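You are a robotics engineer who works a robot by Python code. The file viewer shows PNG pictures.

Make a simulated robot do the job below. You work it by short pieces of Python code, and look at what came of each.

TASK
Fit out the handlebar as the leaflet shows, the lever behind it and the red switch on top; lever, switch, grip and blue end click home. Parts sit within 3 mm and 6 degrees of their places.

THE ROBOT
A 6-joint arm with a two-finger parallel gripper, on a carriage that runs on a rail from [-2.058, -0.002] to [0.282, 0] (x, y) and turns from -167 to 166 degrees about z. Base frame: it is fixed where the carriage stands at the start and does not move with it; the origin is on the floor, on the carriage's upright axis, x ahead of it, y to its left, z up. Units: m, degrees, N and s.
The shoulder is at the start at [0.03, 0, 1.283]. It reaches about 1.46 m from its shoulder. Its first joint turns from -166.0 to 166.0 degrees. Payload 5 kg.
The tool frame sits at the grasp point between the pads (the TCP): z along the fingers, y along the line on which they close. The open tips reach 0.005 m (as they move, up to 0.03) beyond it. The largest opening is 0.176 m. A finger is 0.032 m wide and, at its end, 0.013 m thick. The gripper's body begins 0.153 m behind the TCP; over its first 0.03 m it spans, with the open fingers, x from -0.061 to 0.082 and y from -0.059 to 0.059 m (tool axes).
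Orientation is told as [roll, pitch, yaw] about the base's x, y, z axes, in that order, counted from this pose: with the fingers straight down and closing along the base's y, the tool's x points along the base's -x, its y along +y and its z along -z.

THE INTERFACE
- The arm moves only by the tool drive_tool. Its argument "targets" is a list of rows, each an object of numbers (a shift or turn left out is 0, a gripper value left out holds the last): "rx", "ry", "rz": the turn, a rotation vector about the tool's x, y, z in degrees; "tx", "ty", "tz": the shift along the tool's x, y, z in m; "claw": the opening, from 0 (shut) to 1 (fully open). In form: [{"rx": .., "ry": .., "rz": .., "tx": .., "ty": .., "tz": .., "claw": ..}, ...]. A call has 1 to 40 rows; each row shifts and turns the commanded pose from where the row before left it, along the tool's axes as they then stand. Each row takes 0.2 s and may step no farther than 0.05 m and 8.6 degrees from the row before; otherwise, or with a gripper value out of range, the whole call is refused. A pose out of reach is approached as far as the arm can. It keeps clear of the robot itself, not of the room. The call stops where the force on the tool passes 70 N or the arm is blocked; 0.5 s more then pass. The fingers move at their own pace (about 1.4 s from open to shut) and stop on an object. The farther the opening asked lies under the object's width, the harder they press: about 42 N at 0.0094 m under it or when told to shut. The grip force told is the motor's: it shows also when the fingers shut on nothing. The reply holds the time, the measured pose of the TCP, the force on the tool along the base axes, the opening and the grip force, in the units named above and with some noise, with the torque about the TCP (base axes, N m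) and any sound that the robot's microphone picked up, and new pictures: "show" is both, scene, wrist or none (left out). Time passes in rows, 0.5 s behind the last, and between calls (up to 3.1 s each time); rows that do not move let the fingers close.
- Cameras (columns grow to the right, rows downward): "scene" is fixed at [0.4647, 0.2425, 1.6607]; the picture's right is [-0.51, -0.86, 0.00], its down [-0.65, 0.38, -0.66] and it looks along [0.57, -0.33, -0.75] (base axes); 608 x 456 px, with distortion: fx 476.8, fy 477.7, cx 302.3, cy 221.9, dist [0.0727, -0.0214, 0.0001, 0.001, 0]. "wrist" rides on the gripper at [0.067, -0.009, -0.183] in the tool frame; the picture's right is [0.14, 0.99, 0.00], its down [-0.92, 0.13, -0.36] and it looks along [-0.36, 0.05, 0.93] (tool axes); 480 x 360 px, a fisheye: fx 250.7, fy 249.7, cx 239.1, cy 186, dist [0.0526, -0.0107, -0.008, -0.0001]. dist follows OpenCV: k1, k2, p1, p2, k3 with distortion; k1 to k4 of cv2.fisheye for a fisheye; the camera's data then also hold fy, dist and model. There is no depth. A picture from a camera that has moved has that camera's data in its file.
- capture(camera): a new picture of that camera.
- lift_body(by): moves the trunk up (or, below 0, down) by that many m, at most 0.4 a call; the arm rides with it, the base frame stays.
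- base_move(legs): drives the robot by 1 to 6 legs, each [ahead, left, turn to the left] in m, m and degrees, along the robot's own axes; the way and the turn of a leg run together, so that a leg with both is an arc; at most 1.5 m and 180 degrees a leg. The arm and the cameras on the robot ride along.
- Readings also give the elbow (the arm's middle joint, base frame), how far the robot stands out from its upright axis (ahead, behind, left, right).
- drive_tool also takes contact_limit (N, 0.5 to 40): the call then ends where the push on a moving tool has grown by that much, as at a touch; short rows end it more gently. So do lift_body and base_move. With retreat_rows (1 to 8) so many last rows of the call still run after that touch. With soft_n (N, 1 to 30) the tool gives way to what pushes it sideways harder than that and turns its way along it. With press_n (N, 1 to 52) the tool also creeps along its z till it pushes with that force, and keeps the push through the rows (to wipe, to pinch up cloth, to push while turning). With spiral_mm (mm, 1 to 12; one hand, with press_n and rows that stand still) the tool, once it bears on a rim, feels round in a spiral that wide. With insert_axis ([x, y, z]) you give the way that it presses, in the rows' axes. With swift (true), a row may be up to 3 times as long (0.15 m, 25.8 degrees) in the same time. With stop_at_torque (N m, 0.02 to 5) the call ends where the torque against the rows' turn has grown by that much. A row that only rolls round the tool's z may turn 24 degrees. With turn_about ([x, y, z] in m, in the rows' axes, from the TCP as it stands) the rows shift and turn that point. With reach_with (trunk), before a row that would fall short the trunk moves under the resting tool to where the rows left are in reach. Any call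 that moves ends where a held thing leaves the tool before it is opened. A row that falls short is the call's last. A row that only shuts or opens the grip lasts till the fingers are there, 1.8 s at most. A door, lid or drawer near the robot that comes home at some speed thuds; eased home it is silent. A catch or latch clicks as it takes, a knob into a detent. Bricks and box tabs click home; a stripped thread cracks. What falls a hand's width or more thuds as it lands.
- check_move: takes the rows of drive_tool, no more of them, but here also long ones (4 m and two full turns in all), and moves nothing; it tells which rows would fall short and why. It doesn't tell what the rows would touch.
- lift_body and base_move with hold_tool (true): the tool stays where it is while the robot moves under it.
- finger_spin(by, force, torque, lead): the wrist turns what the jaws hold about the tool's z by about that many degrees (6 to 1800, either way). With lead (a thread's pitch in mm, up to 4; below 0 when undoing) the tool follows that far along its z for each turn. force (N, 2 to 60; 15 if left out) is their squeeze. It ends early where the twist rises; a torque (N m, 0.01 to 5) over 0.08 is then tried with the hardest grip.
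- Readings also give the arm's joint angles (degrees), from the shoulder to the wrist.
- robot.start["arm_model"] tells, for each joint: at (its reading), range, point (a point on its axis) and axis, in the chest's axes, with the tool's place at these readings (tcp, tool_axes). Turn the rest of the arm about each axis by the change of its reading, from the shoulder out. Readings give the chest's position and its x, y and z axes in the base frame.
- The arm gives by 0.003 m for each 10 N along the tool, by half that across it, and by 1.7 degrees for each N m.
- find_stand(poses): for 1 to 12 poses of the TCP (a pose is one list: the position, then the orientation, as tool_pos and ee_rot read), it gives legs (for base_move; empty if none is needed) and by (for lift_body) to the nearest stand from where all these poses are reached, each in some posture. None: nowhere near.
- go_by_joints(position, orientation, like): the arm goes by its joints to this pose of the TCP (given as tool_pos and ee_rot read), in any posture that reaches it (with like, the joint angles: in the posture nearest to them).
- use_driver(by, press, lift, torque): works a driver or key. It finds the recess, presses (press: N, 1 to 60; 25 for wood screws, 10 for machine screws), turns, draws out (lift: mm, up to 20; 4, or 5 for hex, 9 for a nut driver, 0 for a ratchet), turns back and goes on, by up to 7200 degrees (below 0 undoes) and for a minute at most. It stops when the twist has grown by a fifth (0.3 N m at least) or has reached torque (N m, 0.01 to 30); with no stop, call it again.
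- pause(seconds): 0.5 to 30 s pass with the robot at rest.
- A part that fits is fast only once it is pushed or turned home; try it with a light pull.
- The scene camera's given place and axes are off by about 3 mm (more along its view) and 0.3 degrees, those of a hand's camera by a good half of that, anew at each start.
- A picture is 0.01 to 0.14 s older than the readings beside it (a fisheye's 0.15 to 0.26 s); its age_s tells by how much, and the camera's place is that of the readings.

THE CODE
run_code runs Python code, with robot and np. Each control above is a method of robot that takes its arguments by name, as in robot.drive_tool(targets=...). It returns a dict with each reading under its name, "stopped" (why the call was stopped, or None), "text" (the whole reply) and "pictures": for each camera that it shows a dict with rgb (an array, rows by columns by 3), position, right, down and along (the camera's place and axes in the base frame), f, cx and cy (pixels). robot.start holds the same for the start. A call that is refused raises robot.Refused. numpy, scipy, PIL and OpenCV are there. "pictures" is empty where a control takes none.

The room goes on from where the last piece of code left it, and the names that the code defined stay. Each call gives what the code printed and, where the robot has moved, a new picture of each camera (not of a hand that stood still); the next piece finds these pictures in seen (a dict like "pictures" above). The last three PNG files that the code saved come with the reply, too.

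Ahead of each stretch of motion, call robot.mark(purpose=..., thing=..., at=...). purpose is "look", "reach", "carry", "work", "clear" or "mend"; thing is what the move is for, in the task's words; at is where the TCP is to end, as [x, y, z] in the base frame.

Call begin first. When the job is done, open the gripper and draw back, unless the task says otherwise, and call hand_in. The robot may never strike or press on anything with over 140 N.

Request:
begin()

```text
The code runs in /workdir/runs/start0.
time: 0.0
tool_pos: [0.7816, -0.3286, 1.1497]
ee_rot: [0.1, 0.0, 0.1]
contact_force: [-0.3, -0.7, 0.2]
wrist_torque: [0.01, 0.04, 0.01]
opening: 0.1762
grip_force: 0.0
joint angles: [23.6, 38.5, 0.0, 93.3, 0.0, 48.2, -23.6]
elbow: [0.435, -0.1777, 1.7637]
trunk travel left (down, up): [-0.25, 0.1]
robot x, y, heading: [0.0003, 0.0052, -0.2]
stands out: [0.851, 2.289, 0.351, 0.449]
chest position: [0.0001, 0.0001, 1.2837]
chest axes: [[1.0, 0.0, 0.0], [0.0, 1.0, 0.0], [0.0, 0.0, 1.0]]
at 0 s; pictures: scene, wrist
```

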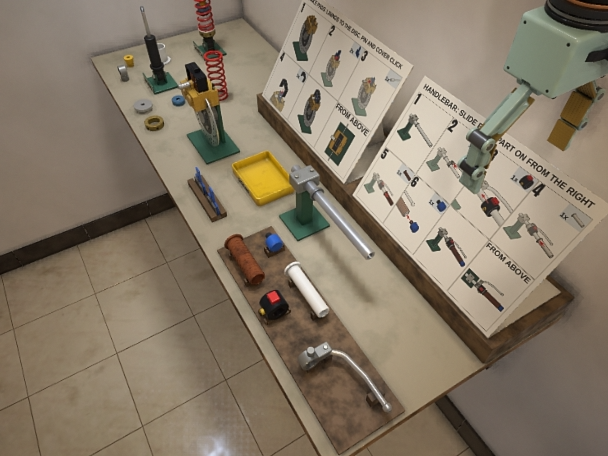

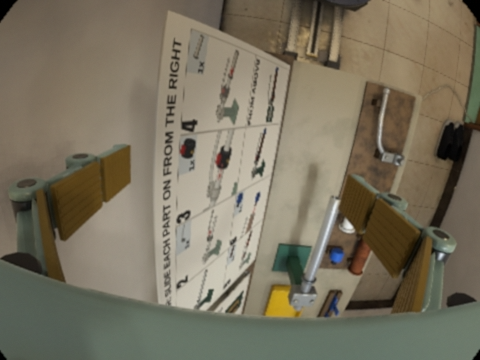

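```python
from PIL import Image
import cv2, json
print(robot.start.keys())
for k,v in robot.start.items():
    if k not in('pictures','text'): print(k,v)
for c,p in robot.start['pictures'].items():
    print(c,{k:v for k,v in p.items() if k!='rgb'})
def crop(p,box,s,name):
    im=Image.fromarray(p['rgb'] if isinstance(p,dict) else p).crop(box)
    im=im.resize((im.width*s,im.height*s),Image.LANCZOS); im.save(name)
S=robot.start['pictures']['scene']; W=robot.start['pictures']['wrist']
crop(S,(340,60,608,350),4,'a.png')
crop(S,(200,140,420,456),4,'b.png')
im=Image.fromarray(W['rgb']).crop((140,0,300,320)).rotate(-90,expand=True); im.resize((im.width*4,im.height*4),Image.LANCZOS).save('c.png')
```

```text
dict_keys(['stopped', 'text', 'time', 'tool_pos', 'ee_rot', 'contact_force', 'wrist_torque', 'opening', 'grip_force', 'joint angles', 'elbow', 'trunk travel left (down, up)', 'robot x, y, heading', 'stands out', 'chest position', 'chest axes', 'pictures', 'arm_model'])
stopped None
time 0.0
tool_pos [0.7816, -0.3286, 1.1497]
ee_rot [0.1, 0.0, 0.1]
contact_force [-0.3, -0.7, 0.2]
wrist_torque [0.01, 0.04, 0.01]
opening 0.1762
grip_force 0.0
joint angles [23.6, 38.5, 0.0, 93.3, 0.0, 48.2, -23.6]
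elbow [0.435, -0.1777, 1.7637]
trunk travel left (down, up) [-0.25, 0.1]
robot x, y, heading [0.0003, 0.0052, -0.2]
stands out [0.851, 2.289, 0.351, 0.449]
chest position [0.0001, 0.0001, 1.2837]
chest axes [[1.0, 0.0, 0.0], [0.0, 1.0, 0.0], [0.0, 0.0, 1.0]]
arm_model {'at': [23.65, 38.54, 0.0, 93.26, 0.0, 48.19, -23.65], 'range': [[-164.0, 164.0], [-84.0, 118.0], [0.0, 0.0], [2.0, 147.0], [-164.0, 164.0], [-115.0, 115.0], [-172.0, 172.0]], 'point': [[0.03, 0.0, -0.178], [0.03, 0.0, 0.0], [0.1412, -0.0487, 0.1524], [0.433, -0.1765, 0.48], [0.5633, -0.2335, 0.4132], [0.7817, -0.3292, 0.2], [0.7817, -0.3292, 0.13]], 'axis': [[0.0, 0.0, -1.0], [0.4011, 0.916, 0.0], [0.0, 0.0, 0.0], [0.4011, 0.916, 0.0], [0.6828, -0.299, -0.6666], [0.4011, 0.916, 0.0], [0.0001, -0.0001, -1.0]], 'slides': [False, False, False, False, False, False, False], 'tcp': [0.7817, -0.3292, -0.133], 'tool_axes': [[-1.0, 0.0, -0.0001], [0.0, 1.0, -0.0001], [0.0001, -0.0001, -1.0]]}
scene {'position': array([0.4647, 0.2425, 1.6607]), 'right': array([-0.5057, -0.8627,  0.    ]), 'down': array([-0.6498,  0.3809, -0.6578]), 'along': array([ 0.5675, -0.3327, -0.7532]), 'f': 476.8, 'cx': 302.3, 'cy': 221.9, 'fy': 477.7, 'dist': array([ 0.0727, -0.0214,  0.0001,  0.001 ,  0.    ]), 'model': 'radial', 'age_s': 0.091}
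wrist {'position': array([ 0.7148, -0.3382,  1.3339]), 'right': array([-1.380e-01,  9.904e-01, -3.000e-04]), 'down': array([0.9225, 0.1287, 0.3637]), 'along': array([ 0.3603,  0.0499, -0.9315]), 'f': 250.7, 'cx': 239.1, 'cy': 186.0, 'fy': 249.7, 'dist': array([ 0.0526, -0.0107, -0.008 , -0.0001]), 'model': 'fisheye', 'age_s': 0.195}
at 0 s; pictures: a.png, b.png, c.png
```

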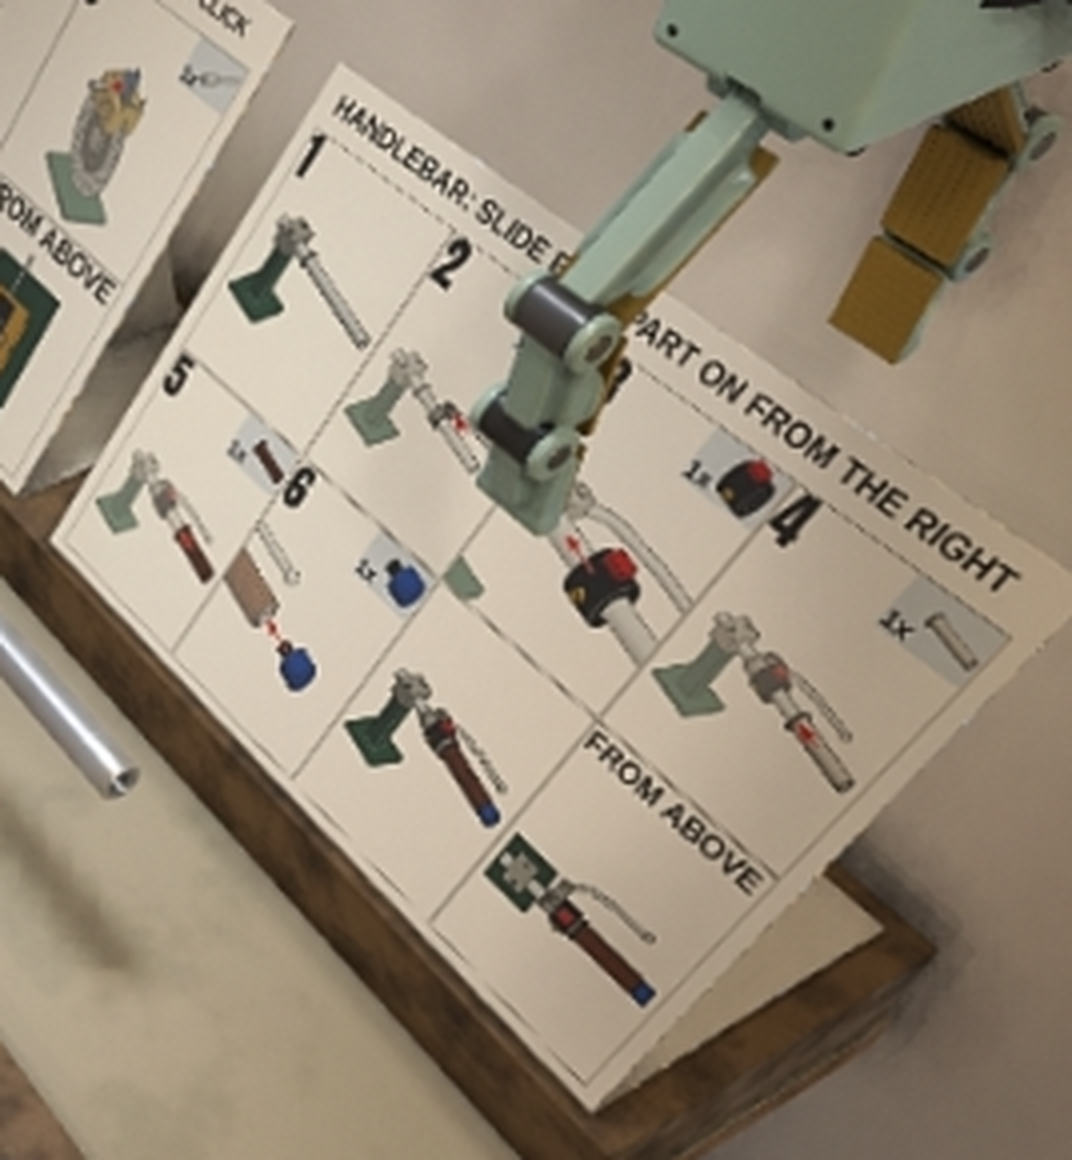

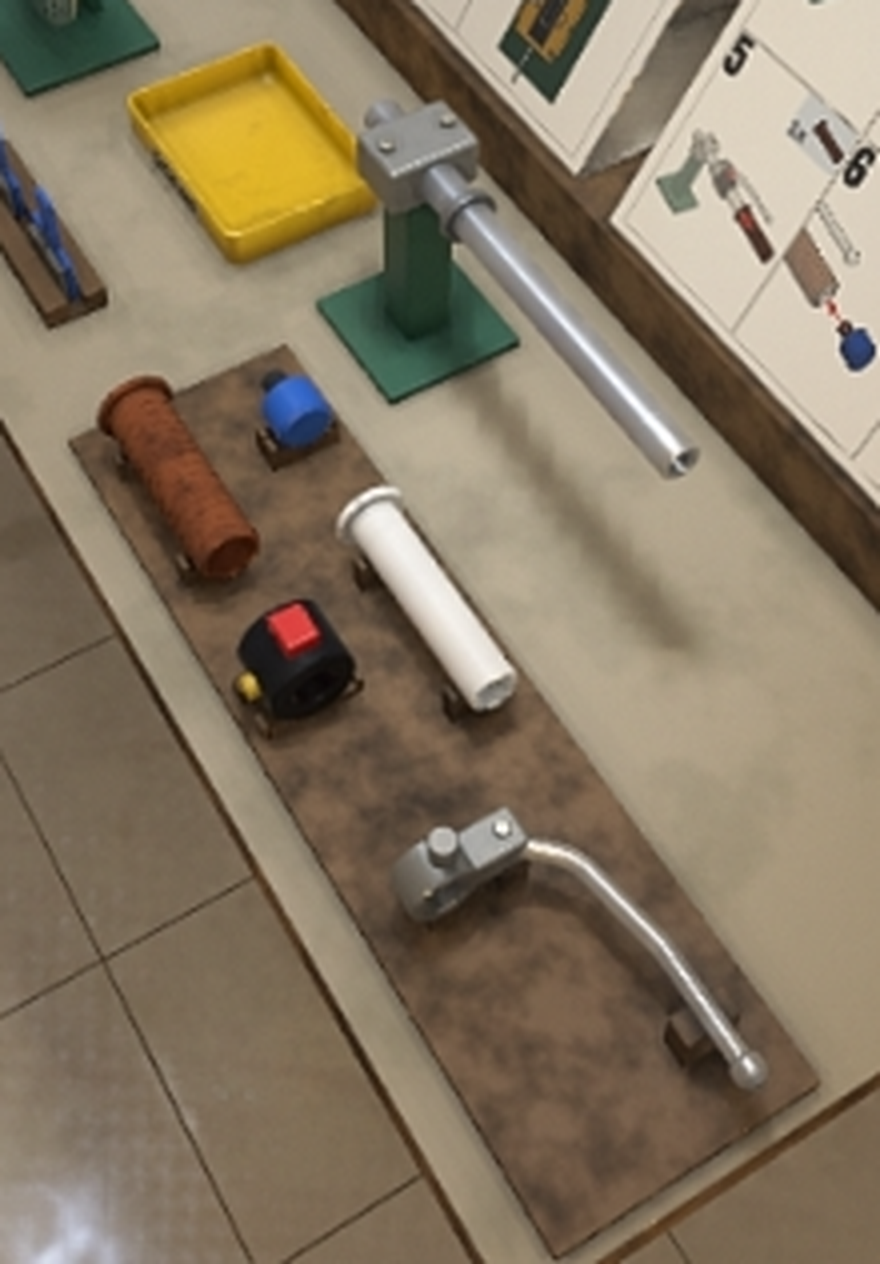

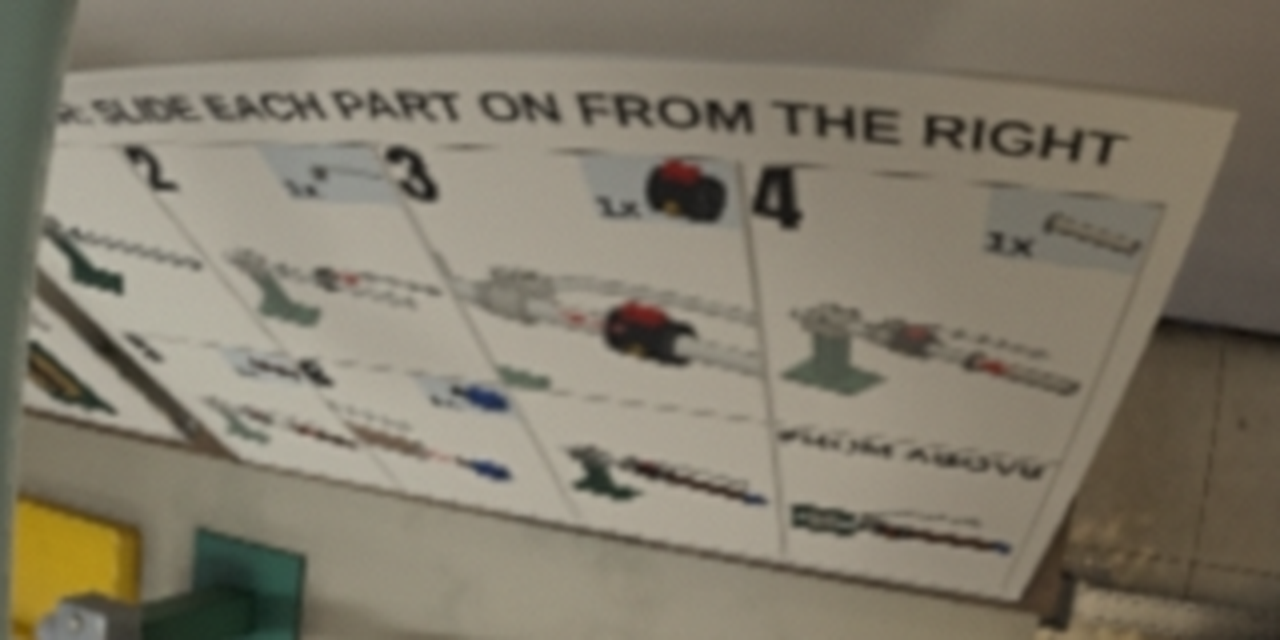

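```python
from scipy.spatial.transform import Rotation as Rot
from scipy.optimize import least_squares
def avg(cam,n=8):
    ps=[robot.capture(camera=cam)['pictures'][cam] for _ in range(n)]
    p=dict(ps[-1]); p['rgb']=np.clip(np.mean([q['rgb'].astype(float) for q in ps],0)+.5,0,255).astype(np.uint8)
    for k in('position','right','down','along'): p[k]=np.mean([q[k] for q in ps],0)
    return p
def KD(p): return np.array([[p['f'],0,p['cx']],[0,p['fy'],p['cy']],[0,0,1.]]),np.array(p['dist'],float)
def Rc(p):
    M=np.array([p['right'],p['down'],p['along']]).T
    U,_,V=np.linalg.svd(M); return U@V
def ray(p,uv):
    K,D=KD(p); uv=np.array(uv,float).reshape(-1,1,2)
    if p['model']=='fisheye': n=cv2.fisheye.undistortPoints(uv,K,D[:4])
    else: n=cv2.undistortPoints(uv,K,D)
    n=n.reshape(-1,2); d=np.c_[n,np.ones(len(n))]@Rc(p).T
    d/=np.linalg.norm(d,axis=1)[:,None]
    return d[0] if len(d)==1 else d
def proj(p,X):
    K,D=KD(p); X=np.array(X,float).reshape(-1,3); c=(X-p['position'])@Rc(p)
    if p['model']=='fisheye':
        r=np.hypot(c[:,0],c[:,1])+1e-12; th=np.arctan2(r,c[:,2]); td=th*(1+D[0]*th**2+D[1]*th**4+D[2]*th**6+D[3]*th**8)
        u=np.c_[K[0,0]*td*c[:,0]/r+K[0,2],K[1,1]*td*c[:,1]/r+K[1,2]]
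    else: u=cv2.projectPoints(c,np.zeros(3),np.zeros(3),K,D)[0].reshape(-1,2)
    return u[0] if len(u)==1 else u
def onz(p,uv,z):
    d=ray(p,uv); o=p['position']; return o+d*(z-o[2])/d[2]
def tri(*obs):
    A=np.zeros((3,3));b=np.zeros(3)
    for p,uv in obs:
        d=ray(p,uv);M=np.eye(3)-np.outer(d,d);A+=M;b+=M@p['position']
    X=np.linalg.solve(A,b)
    return X,[np.round(proj(p,X)-np.array(uv),1) for p,uv in obs]
from PIL import ImageDraw
def zoom(p,box,s,name,pts=None,lines=None,grid=10,gamma=1.0):
    rgb=p['rgb'] if isinstance(p,dict) else p
    if gamma!=1: rgb=(255*(rgb/255.)**gamma).astype(np.uint8)
    im=Image.fromarray(rgb).crop(box); im=im.resize((im.width*s,im.height*s),Image.BICUBIC)
    d=ImageDraw.Draw(im)
    f=lambda u:((u[0]-box[0]+.5)*s,(u[1]-box[1]+.5)*s)
    if grid:
        for u in range((box[0]//grid+1)*grid,box[2],grid):
            x=f((u,0))[0]; d.line([(x,0),(x,8)],fill=(0,255,255)); d.text((x+2,8),str(u),fill=(0,255,255))
        for v in range((box[1]//grid+1)*grid,box[3],grid):
            y=f((0,v))[1]; d.line([(0,y),(8,y)],fill=(0,255,255)); d.text((10,y-5),str(v),fill=(0,255,255))
    if pts is not None:
        for u in np.array(pts).reshape(-1,2):
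            x,y=f(u); d.ellipse([x-2,y-2,x+2,y+2],fill=(0,255,0))
    if lines is not None:
        for L in lines: d.line([f(u) for u in L],fill=(0,255,0),width=1)
    if name: im.save(name)
    return im
np.set_printoptions(precision=4,suppress=True)
S0=avg('scene',12); W0=avg('wrist',12)
print(W0['position'],S0['position'])
zoom(S0,(270,155,390,275),9,'a.png')
zoom(W0,(260,170,380,325),7,'b.png')
zoom(W0,(340,70,440,180),9,'c.png')
```

```text
[ 0.7148 -0.3382  1.3339] [0.4647 0.2425 1.6607]
at 0 s; pictures: a.png, b.png, c.png
```

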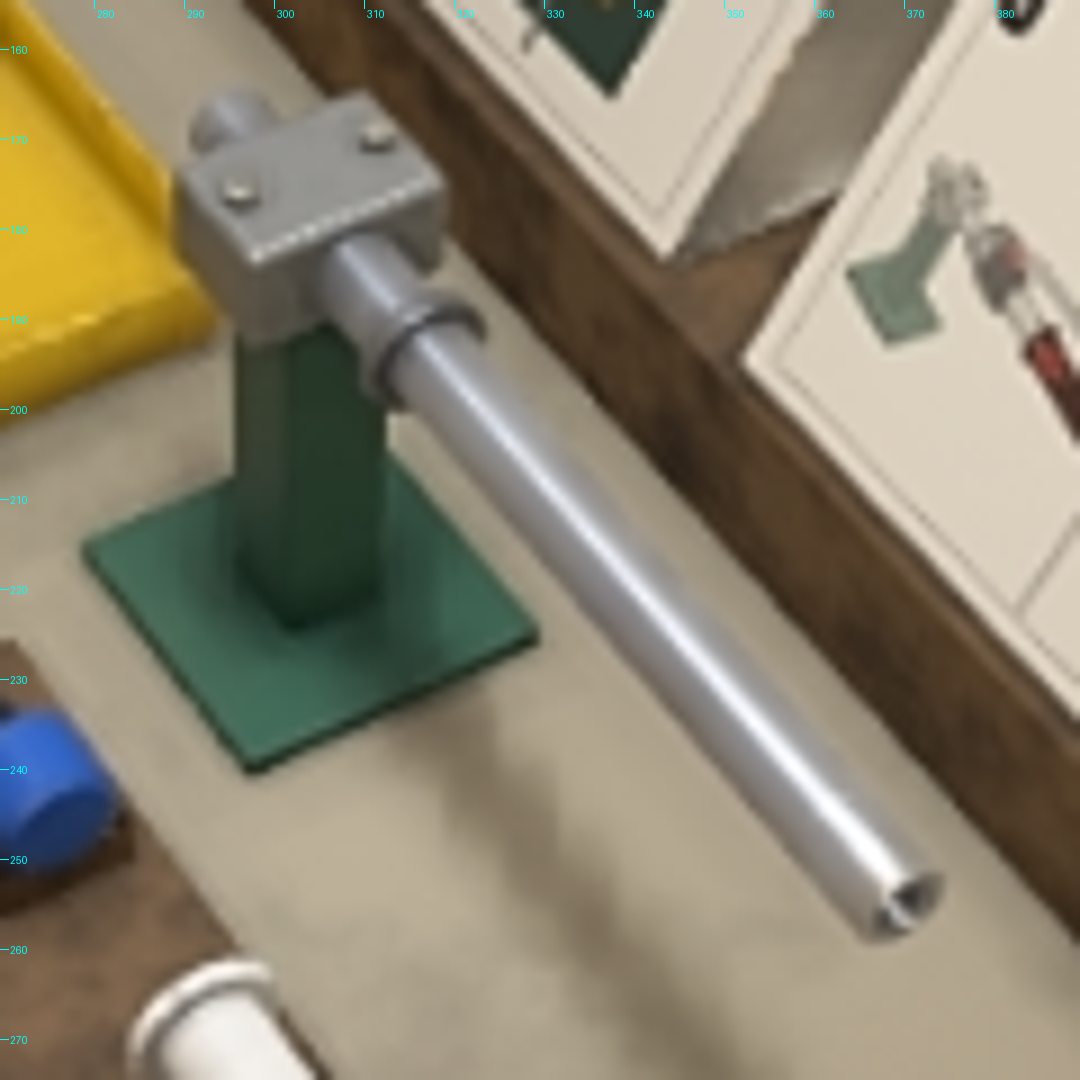

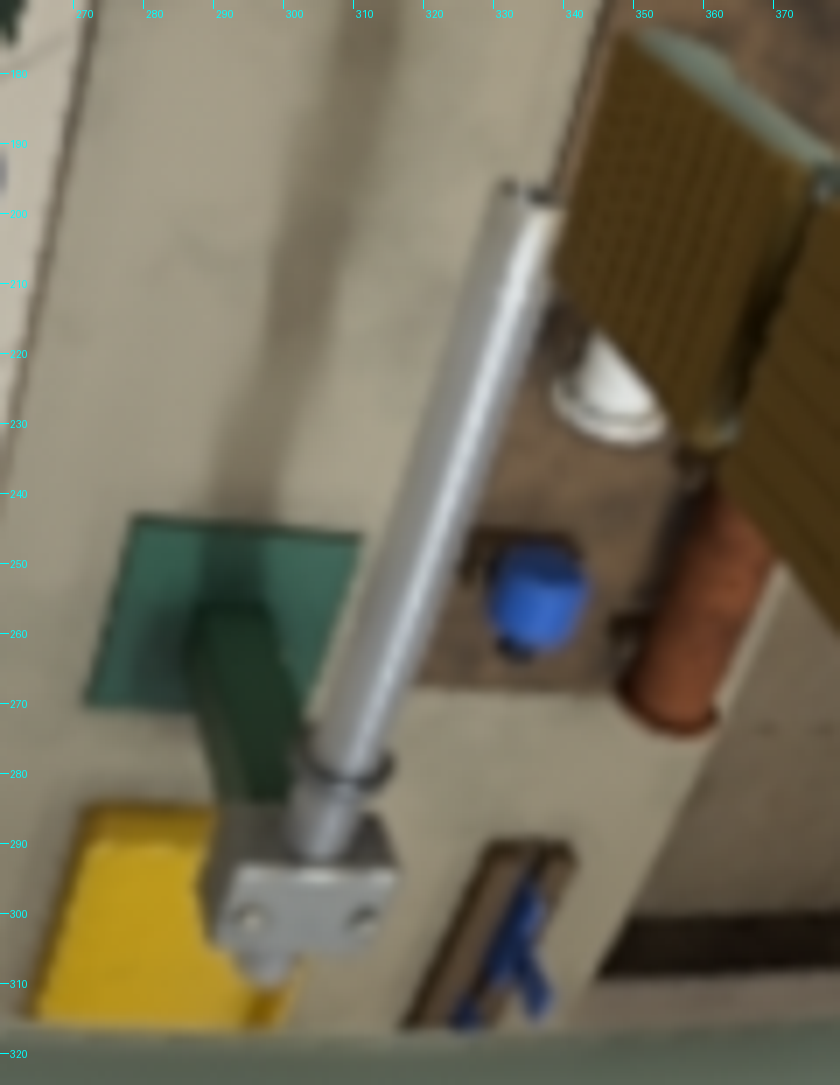

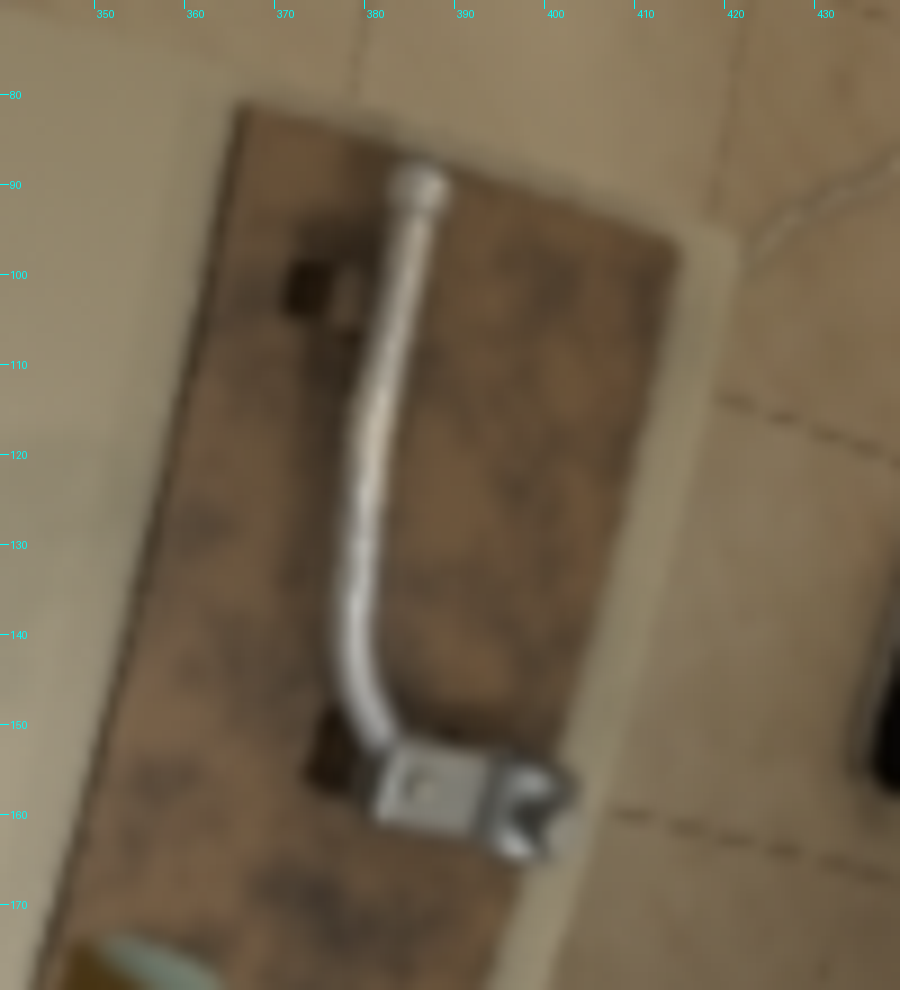

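```python
zoom(S0,(290,330,410,456),9,'a.png')
zoom(S0,(212,220,337,330),9,'b.png',gamma=.75)
for n,a,b in [('bolt+y',(296.1,175.7),(311.5,300.7)),('bolt-y',(311.3,169.8),(295.4,300.5)),('barend',(370.3,255.3),(334.8,196.8)),('plate near -y',(329.3,224.8),(278.5,243)),('plate near +y',(297.2,239.4),(311.3,246))]:
    print(n,tri((S0,a),(W0,b)))
```

```text
bolt+y (array([ 1.1115, -0.1222,  0.9565]), [array([0.4, 1.2]), array([-0.2,  1.2])])
bolt-y (array([ 1.1115, -0.1599,  0.9566]), [array([0.3, 0.9]), array([-0.1,  0.9])])
barend (array([ 0.8669, -0.1437,  0.9408]), [array([1. , 1.3]), array([0.1, 1.6])])
plate near -y (array([ 1.0673, -0.187 ,  0.8013]), [array([0.7, 1.4]), array([-0.1,  1.4])])
plate near +y (array([ 1.0656, -0.098 ,  0.8039]), [array([0.7, 1.4]), array([-0. ,  1.3])])
at 0 s; pictures: a.png, b.png
```

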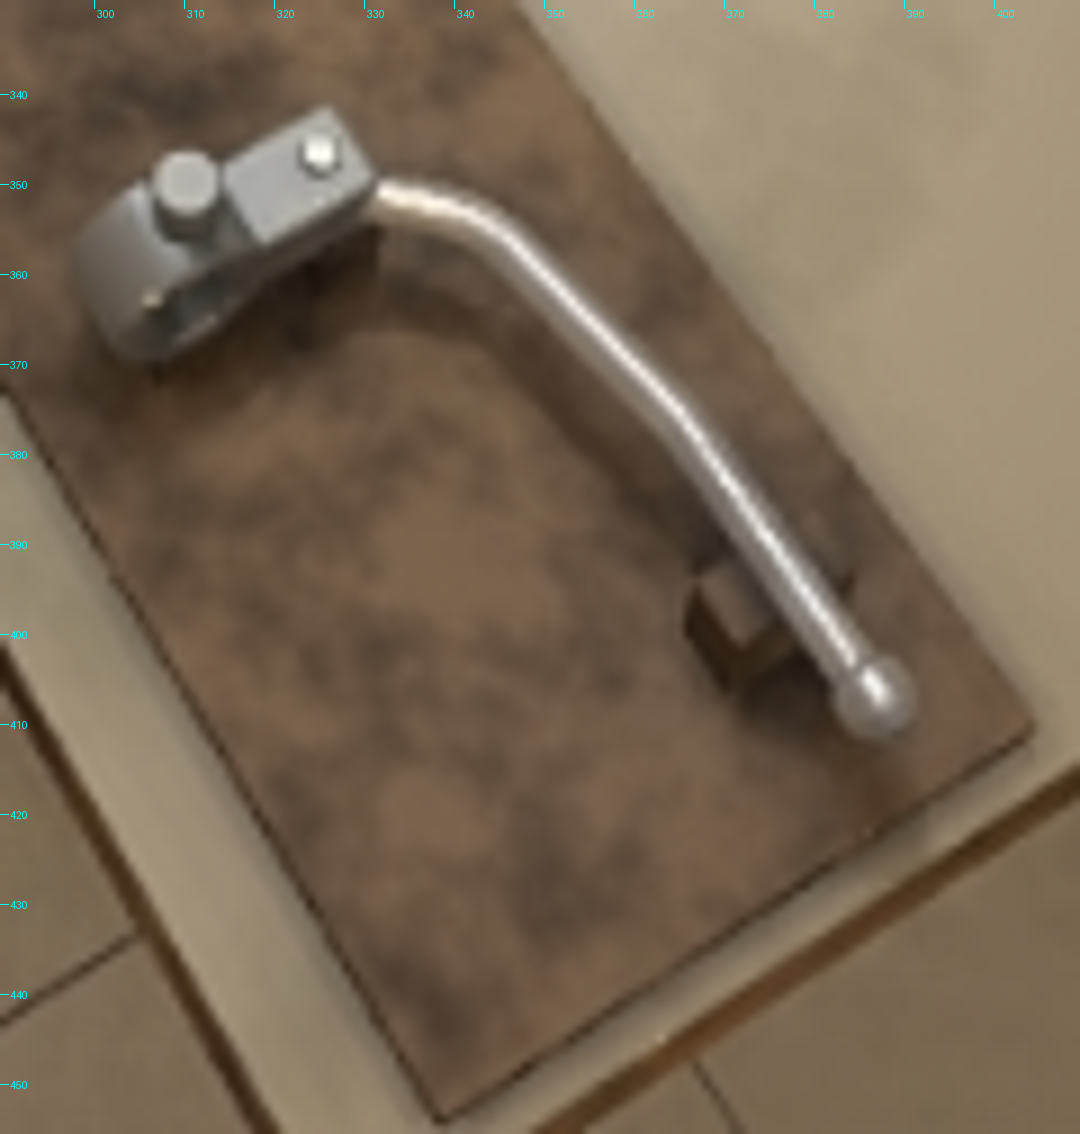

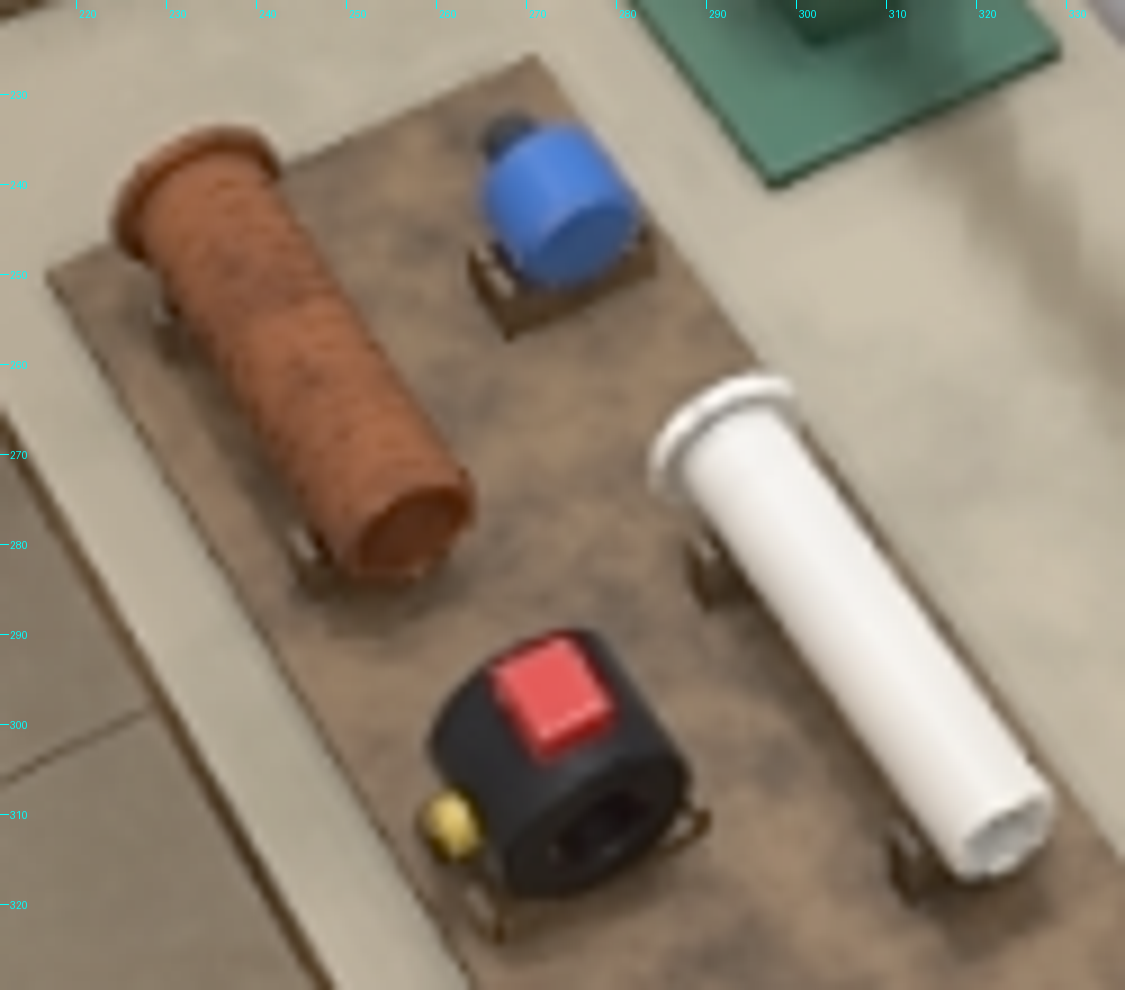

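```python
for n,a,b in [('ball',(386.7,407),(386,90.2)),('pivot',(325,346.3),(386.3,157.3)),('board c -y',(404.4,410.6),(366.3,81)),('board c +y',(338.6,454.2),(415.3,96.5)),
  ('blue face',(276.4,246.2),(336.5,250.5)),('knob',(310.1,349.8),(401.5,161))]:
    print(n,tri((S0,a),(W0,b)))
zb=0.80
for n,a in [('board far -y',(271,225.6)),('board far +y',(216.5,250)),('b3',(404.4,410.6)),('b4',(338.6,454.2))]: print(n,onz(S0,a,zb))
for z in (0.825,0.83,0.835):
  print(z)
  for n,a in [('lever bore face',(310,364.5)),('switch face',(277.3,311)),('white end',(323,312.3)),('grip end',(257,278.3)),('blue',(276.4,246.2)),('ball',(386.7,407))]: print('  ',n,onz(S0,a,z))
# rectified leaflet
src=np.float32([[424.5,76],[612,201],[488.5,338],[352.5,195]])
H=cv2.getPerspectiveTransform(src,np.float32([[0,0],[1400,0],[1400,860],[0,860]]))
Image.fromarray(cv2.warpPerspective(S0['rgb'],H,(1400,860),flags=cv2.INTER_CUBIC)).save('a.png')
zoom(S0,(490,0,608,200),5,'b.png')
zoom(W0,(0,0,480,360),3,'c.png',grid=20)
```

```text
ball (array([ 0.6506, -0.0343,  0.8393]), [array([1.3, 1.1]), array([0.2, 1.2])])
pivot (array([0.7921, 0.0007, 0.8492]), [array([0.8, 0.9]), array([0.1, 1. ])])
board c -y (array([ 0.6385, -0.0685,  0.8058]), [array([1.1, 0.8]), array([0.2, 1. ])])
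board c +y (array([0.6374, 0.0705, 0.8085]), [array([0.9, 0.9]), array([0.1, 0.8])])
blue face (array([ 1.0541, -0.0379,  0.8317]), [array([0.5, 0.9]), array([-0. ,  0.9])])
knob (array([0.7913, 0.0323, 0.8667]), [array([1.3, 1.5]), array([0.1, 1.6])])
board far -y [ 1.1408 -0.0675  0.8   ]
board far +y [1.1388 0.0736 0.8   ]
b3 [ 0.6417 -0.0698  0.8   ]
b4 [0.641  0.0694 0.8   ]
0.825
   lever bore face [0.7878 0.0368 0.825 ]
   switch face [0.9162 0.0357 0.825 ]
   white end [ 0.8676 -0.0415  0.825 ]
   grip end [1.0068 0.0354 0.825 ]
   blue [ 1.0616 -0.0406  0.825 ]
   ball [ 0.6564 -0.0382  0.825 ]
0.83
   lever bore face [0.7859 0.038  0.83  ]
   switch face [0.9135 0.0369 0.83  ]
   white end [ 0.8652 -0.0398  0.83  ]
   grip end [1.0035 0.0366 0.83  ]
   blue [ 1.0581 -0.0389  0.83  ]
   ball [ 0.6553 -0.0366  0.83  ]
0.835
   lever bore face [0.784  0.0392 0.835 ]
   switch face [0.9108 0.0382 0.835 ]
   white end [ 0.8628 -0.0381  0.835 ]
   grip end [1.0003 0.0378 0.835 ]
   blue [ 1.0545 -0.0372  0.835 ]
   ball [ 0.6541 -0.0349  0.835 ]
at 0 s; pictures: a.png, b.png, c.png
```

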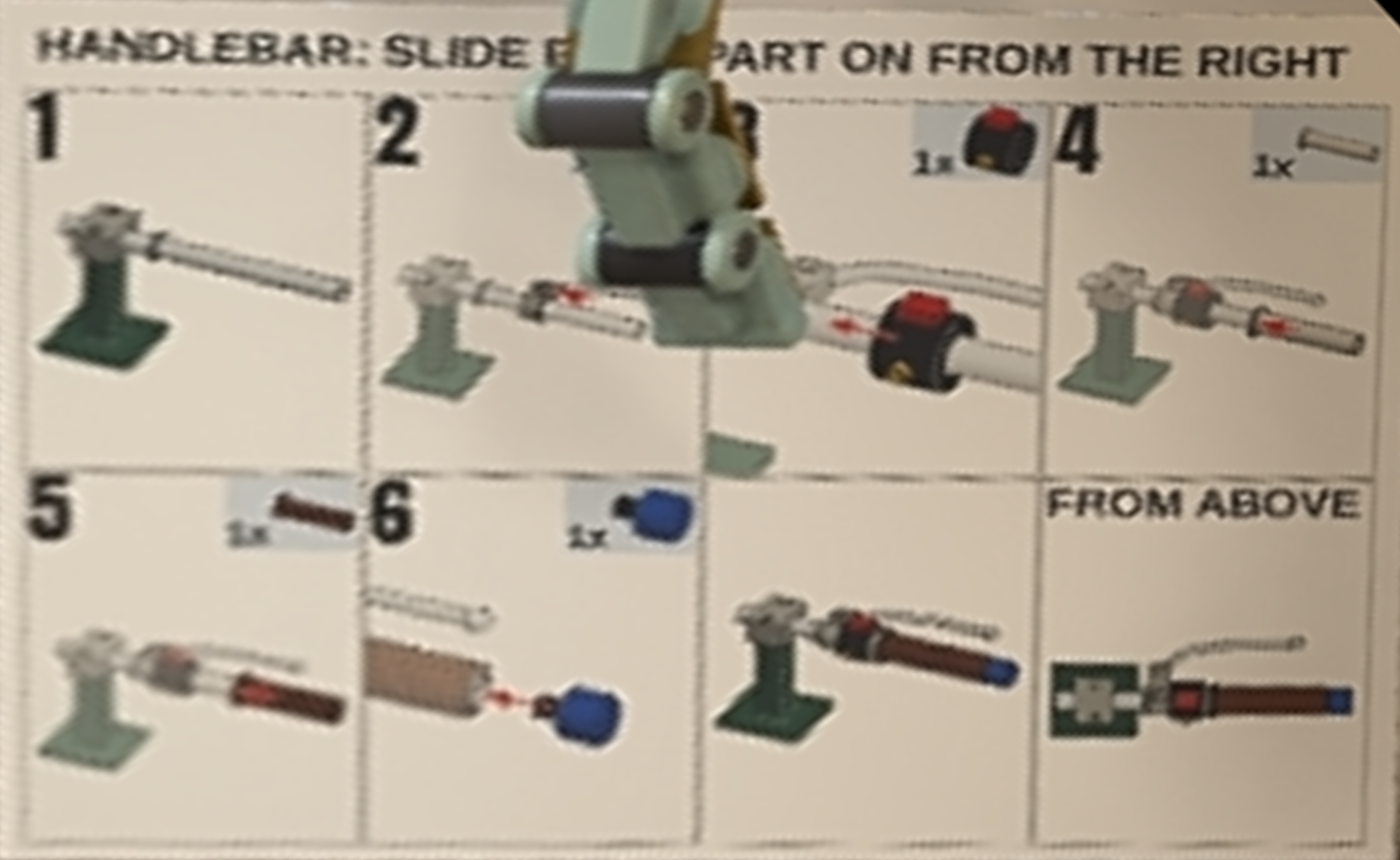

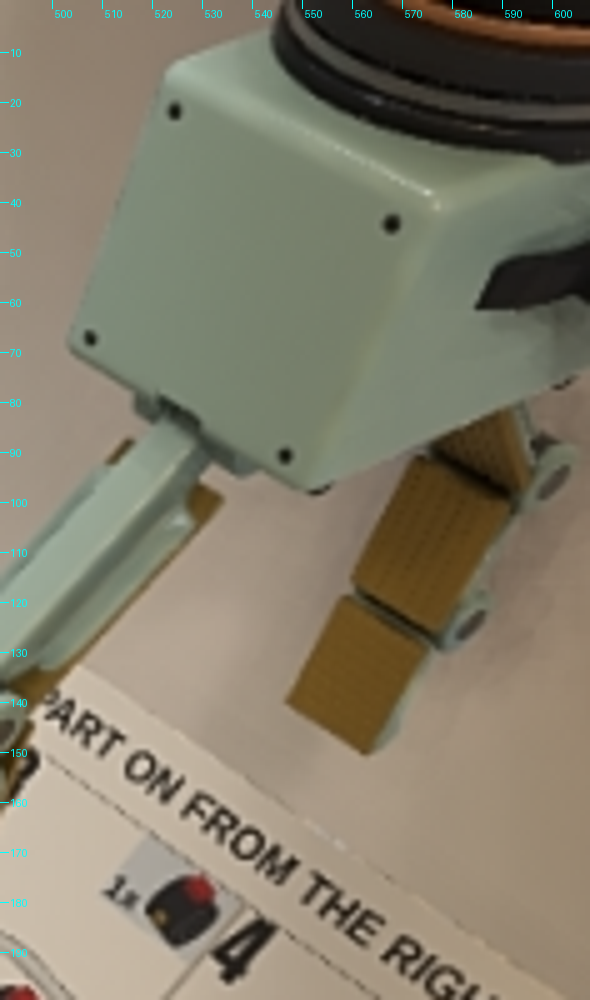

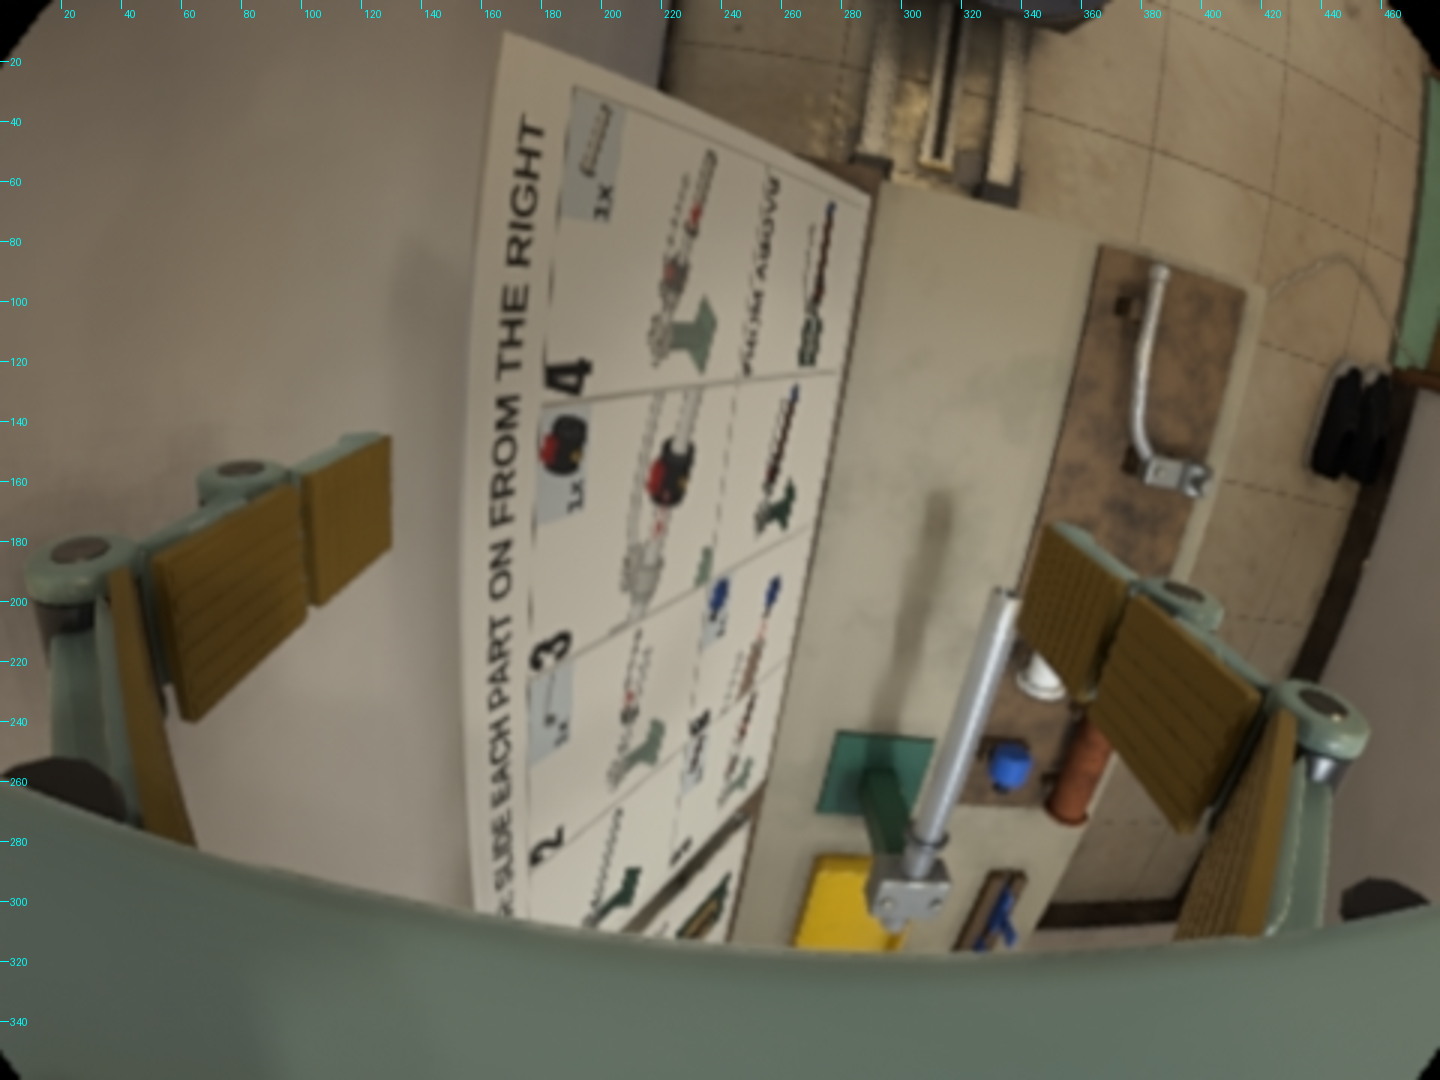

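```python
R0=np.diag([-1.,1,-1])
def Rof(e): return Rot.from_euler('xyz',e,degrees=True).as_matrix()@R0
st=robot.start
P=np.array(st['tool_pos']);R=Rof(st['ee_rot'])
for n,a,b in [('tip+x',(547.2,139.8),(129.7,181.5)),('tip-x',(563.2,150.3),(129.7,144.7)),('top+x',(558.5,118.5),(106,201)),('top-x',(575,128.5),(100.5,160))]:
    X,e=tri((S0,a),(W0,b)); print(n,R.T@(X-P),e)
print('leaflet br',tri((S0,(488.5,338)),(W0,(289,65))))
print('leaflet tr',tri((S0,(612,201)),(W0,(168,10.5))))
print('leaflet 4',tri((S0,(537,191)),(W0,(189,125))))
print(R.T@(W0['position']-P), R.T@Rc(W0))
r=robot.capture(camera='wrist'); print(r.keys()); print(r['text'])
for tgt in ([0.8,0.02,0.84],[1.06,-0.14,0.94],[0.78,-0.14,0.94]):
    d=R.T@(np.array(tgt)-P); print(robot.check_move(targets=[dict(tx=d[0],ty=d[1],tz=d[2])])['text'])
```

```text
tip+x [-0.0158 -0.0897 -0.0002] [array([1.4, 1.2]), array([0.4, 3.4])]
tip-x [ 0.0165 -0.0876 -0.0031] [array([1.8, 0.9]), array([1. , 3.5])]
top+x [-0.0154 -0.0907 -0.0414] [array([1.4, 1.5]), array([0.2, 4.6])]
top-x [ 0.0148 -0.0911 -0.043 ] [array([1.9, 1. ]), array([1.3, 4.5])]
leaflet br (array([ 0.6522, -0.2564,  0.8693]), [array([0.9, 0.4]), array([0.2, 0.8])])
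leaflet tr (array([ 0.6596, -0.3975,  1.1439]), [array([ 2.1, -0. ]), array([1.8, 2.7])])
leaflet 4 (array([ 0.7552, -0.382 ,  1.0877]), [array([1.7, 0.9]), array([0.8, 2.8])])
[ 0.0668 -0.0092 -0.1842] [[ 0.1363 -0.9228 -0.3604]
 [ 0.9907  0.1277  0.0477]
 [ 0.002  -0.3635  0.9316]]
dict_keys(['stopped', 'text', 'taken', 'pictures'])
taken
every row is in reach
every row is in reach
every row is in reach
at 0 s; pictures: scene, wrist
```

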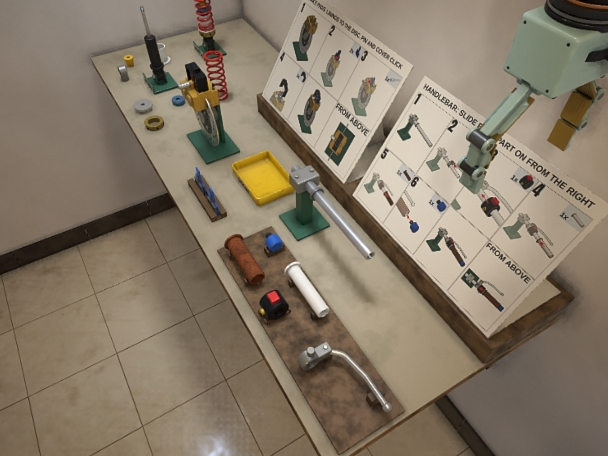

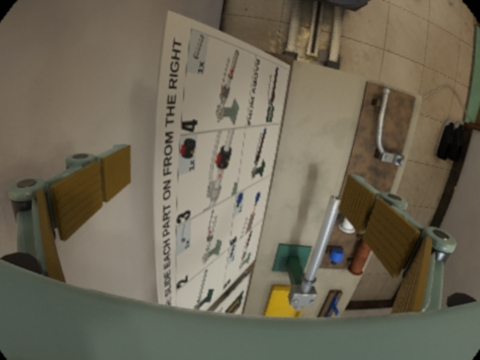

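```python
from scipy.interpolate import PchipInterpolator
from scipy.spatial.transform import Slerp
cmd={'P':np.array(st['tool_pos'],float),'R':Rof(st['ee_rot']),'claw':1.0}
log=[]
def mkrows(poses,claws=None):
    P,R=cmd['P'].copy(),cmd['R'].copy(); rows=[]
    for i,(p,r) in enumerate(poses):
        t=R.T@(p-P); rv=Rot.from_matrix(R.T@r).as_rotvec(degrees=True)
        row=dict(tx=float(t[0]),ty=float(t[1]),tz=float(t[2]),rx=float(rv[0]),ry=float(rv[1]),rz=float(rv[2]))
        if claws is not None and claws[i] is not None: row['claw']=float(claws[i])
        rows.append(row); P,R=p,r
    return rows
def path(wps,e=None,vmax=0.04,claw=None,cl=(0.2,0.8),nmin=2):
    W=np.array([cmd['P']]+[np.array(w,float) for w in wps])
    s=np.r_[0,np.cumsum(np.linalg.norm(np.diff(W,axis=0),axis=1)+1e-9)]
    f=PchipInterpolator(s,W) if len(W)>2 else (lambda q:W[0]+np.outer(q/s[-1],W[1]-W[0]))
    D=f(np.linspace(0,s[-1],400)); L=np.r_[0,np.cumsum(np.linalg.norm(np.diff(D,axis=0),axis=1)+1e-12)]
    n=max(nmin,int(np.ceil(L[-1]/vmax))+(2 if L[-1]>vmax else 0))
    w=np.minimum(1,np.minimum(np.arange(1,n+1),np.arange(n,0,-1))/3.); u=np.cumsum(w)/w.sum()
    Ps=np.array([np.interp(u*L[-1],L,D[:,k]) for k in range(3)]).T
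    R1=cmd['R'] if e is None else (Rof(e) if np.shape(e)==(3,) else e)
    Rs=Slerp([0,1],Rot.from_matrix([cmd['R'],R1]))(np.clip(u,0,1)).as_matrix()
    cs=None
    if claw is not None:
        cs=[(claw if x>=cl[0] else None) for x in u]
    return list(zip(Ps,Rs)),cs
def show(r):
    print({k:r[k] for k in('stopped','time','tool_pos','ee_rot','contact_force','wrist_torque','opening','grip_force')})
    for l in r['text'].split('\n'):
        if not any(l.startswith(k) for k in('time','tool_pos','ee_rot','contact_force','wrist_torque','opening','grip_force','joint','elbow','trunk','robot x','stands','chest')): print('  >',l)
def run(poses,cs=None,**kw):
    global last
    r=robot.drive_tool(targets=mkrows(poses,cs),**kw); last=r; log.append(r)
    if r['stopped'] or 'press_n' in kw or 'soft_n' in kw:
        cmd['P']=np.array(r['tool_pos'],float); cmd['R']=Rof(r['ee_rot'])
    else: cmd['P'],cmd['R']=poses[-1][0].copy(),poses[-1][1].copy()
    show(r); print('  cmd',cmd['P'],'diff mm',1000*(np.array(r['tool_pos'])-cmd['P']))
    return r
def go(wps,e=None,vmax=0.04,claw=None,cl=(0.2,0.8),nmin=2,**kw):
    p,c=path(wps,e,vmax,claw,cl,nmin); return run(p,c,**kw)
views={'0':dict(S=S0,W=W0,r=st)}
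def snap(n,k=8):
    v=dict(S=avg('scene',k),W=avg('wrist',k),r=last); views[n]=v; return v['S'],v['W']
robot.mark(purpose='reach',thing='lever',at=[0.797,0.022,0.925])
r=go([[0.782,-0.318,1.185],[0.785,-0.25,1.19],[0.79,-0.08,1.10],[0.796,0.012,0.985],[0.797,0.022,0.925]],e=[0,0,0],vmax=0.045,claw=0.52,cl=(0.3,1))
S1,W1=snap('1')
zoom(W1,(0,0,480,360),3,'a.png',grid=20)
```

```text
{'stopped': None, 'time': 3.3, 'tool_pos': [0.7974, 0.0197, 0.9238], 'ee_rot': [-0.2, 0.0, 0.2], 'contact_force': [-0.4, -0.3, 1.3], 'wrist_torque': [0.0, -0.01, -0.01], 'opening': 0.0917, 'grip_force': 0.0}
  cmd [0.797 0.022 0.925] diff mm [ 0.4 -2.3 -1.2]
at 3 s; pictures: scene, wrist, a.png
```

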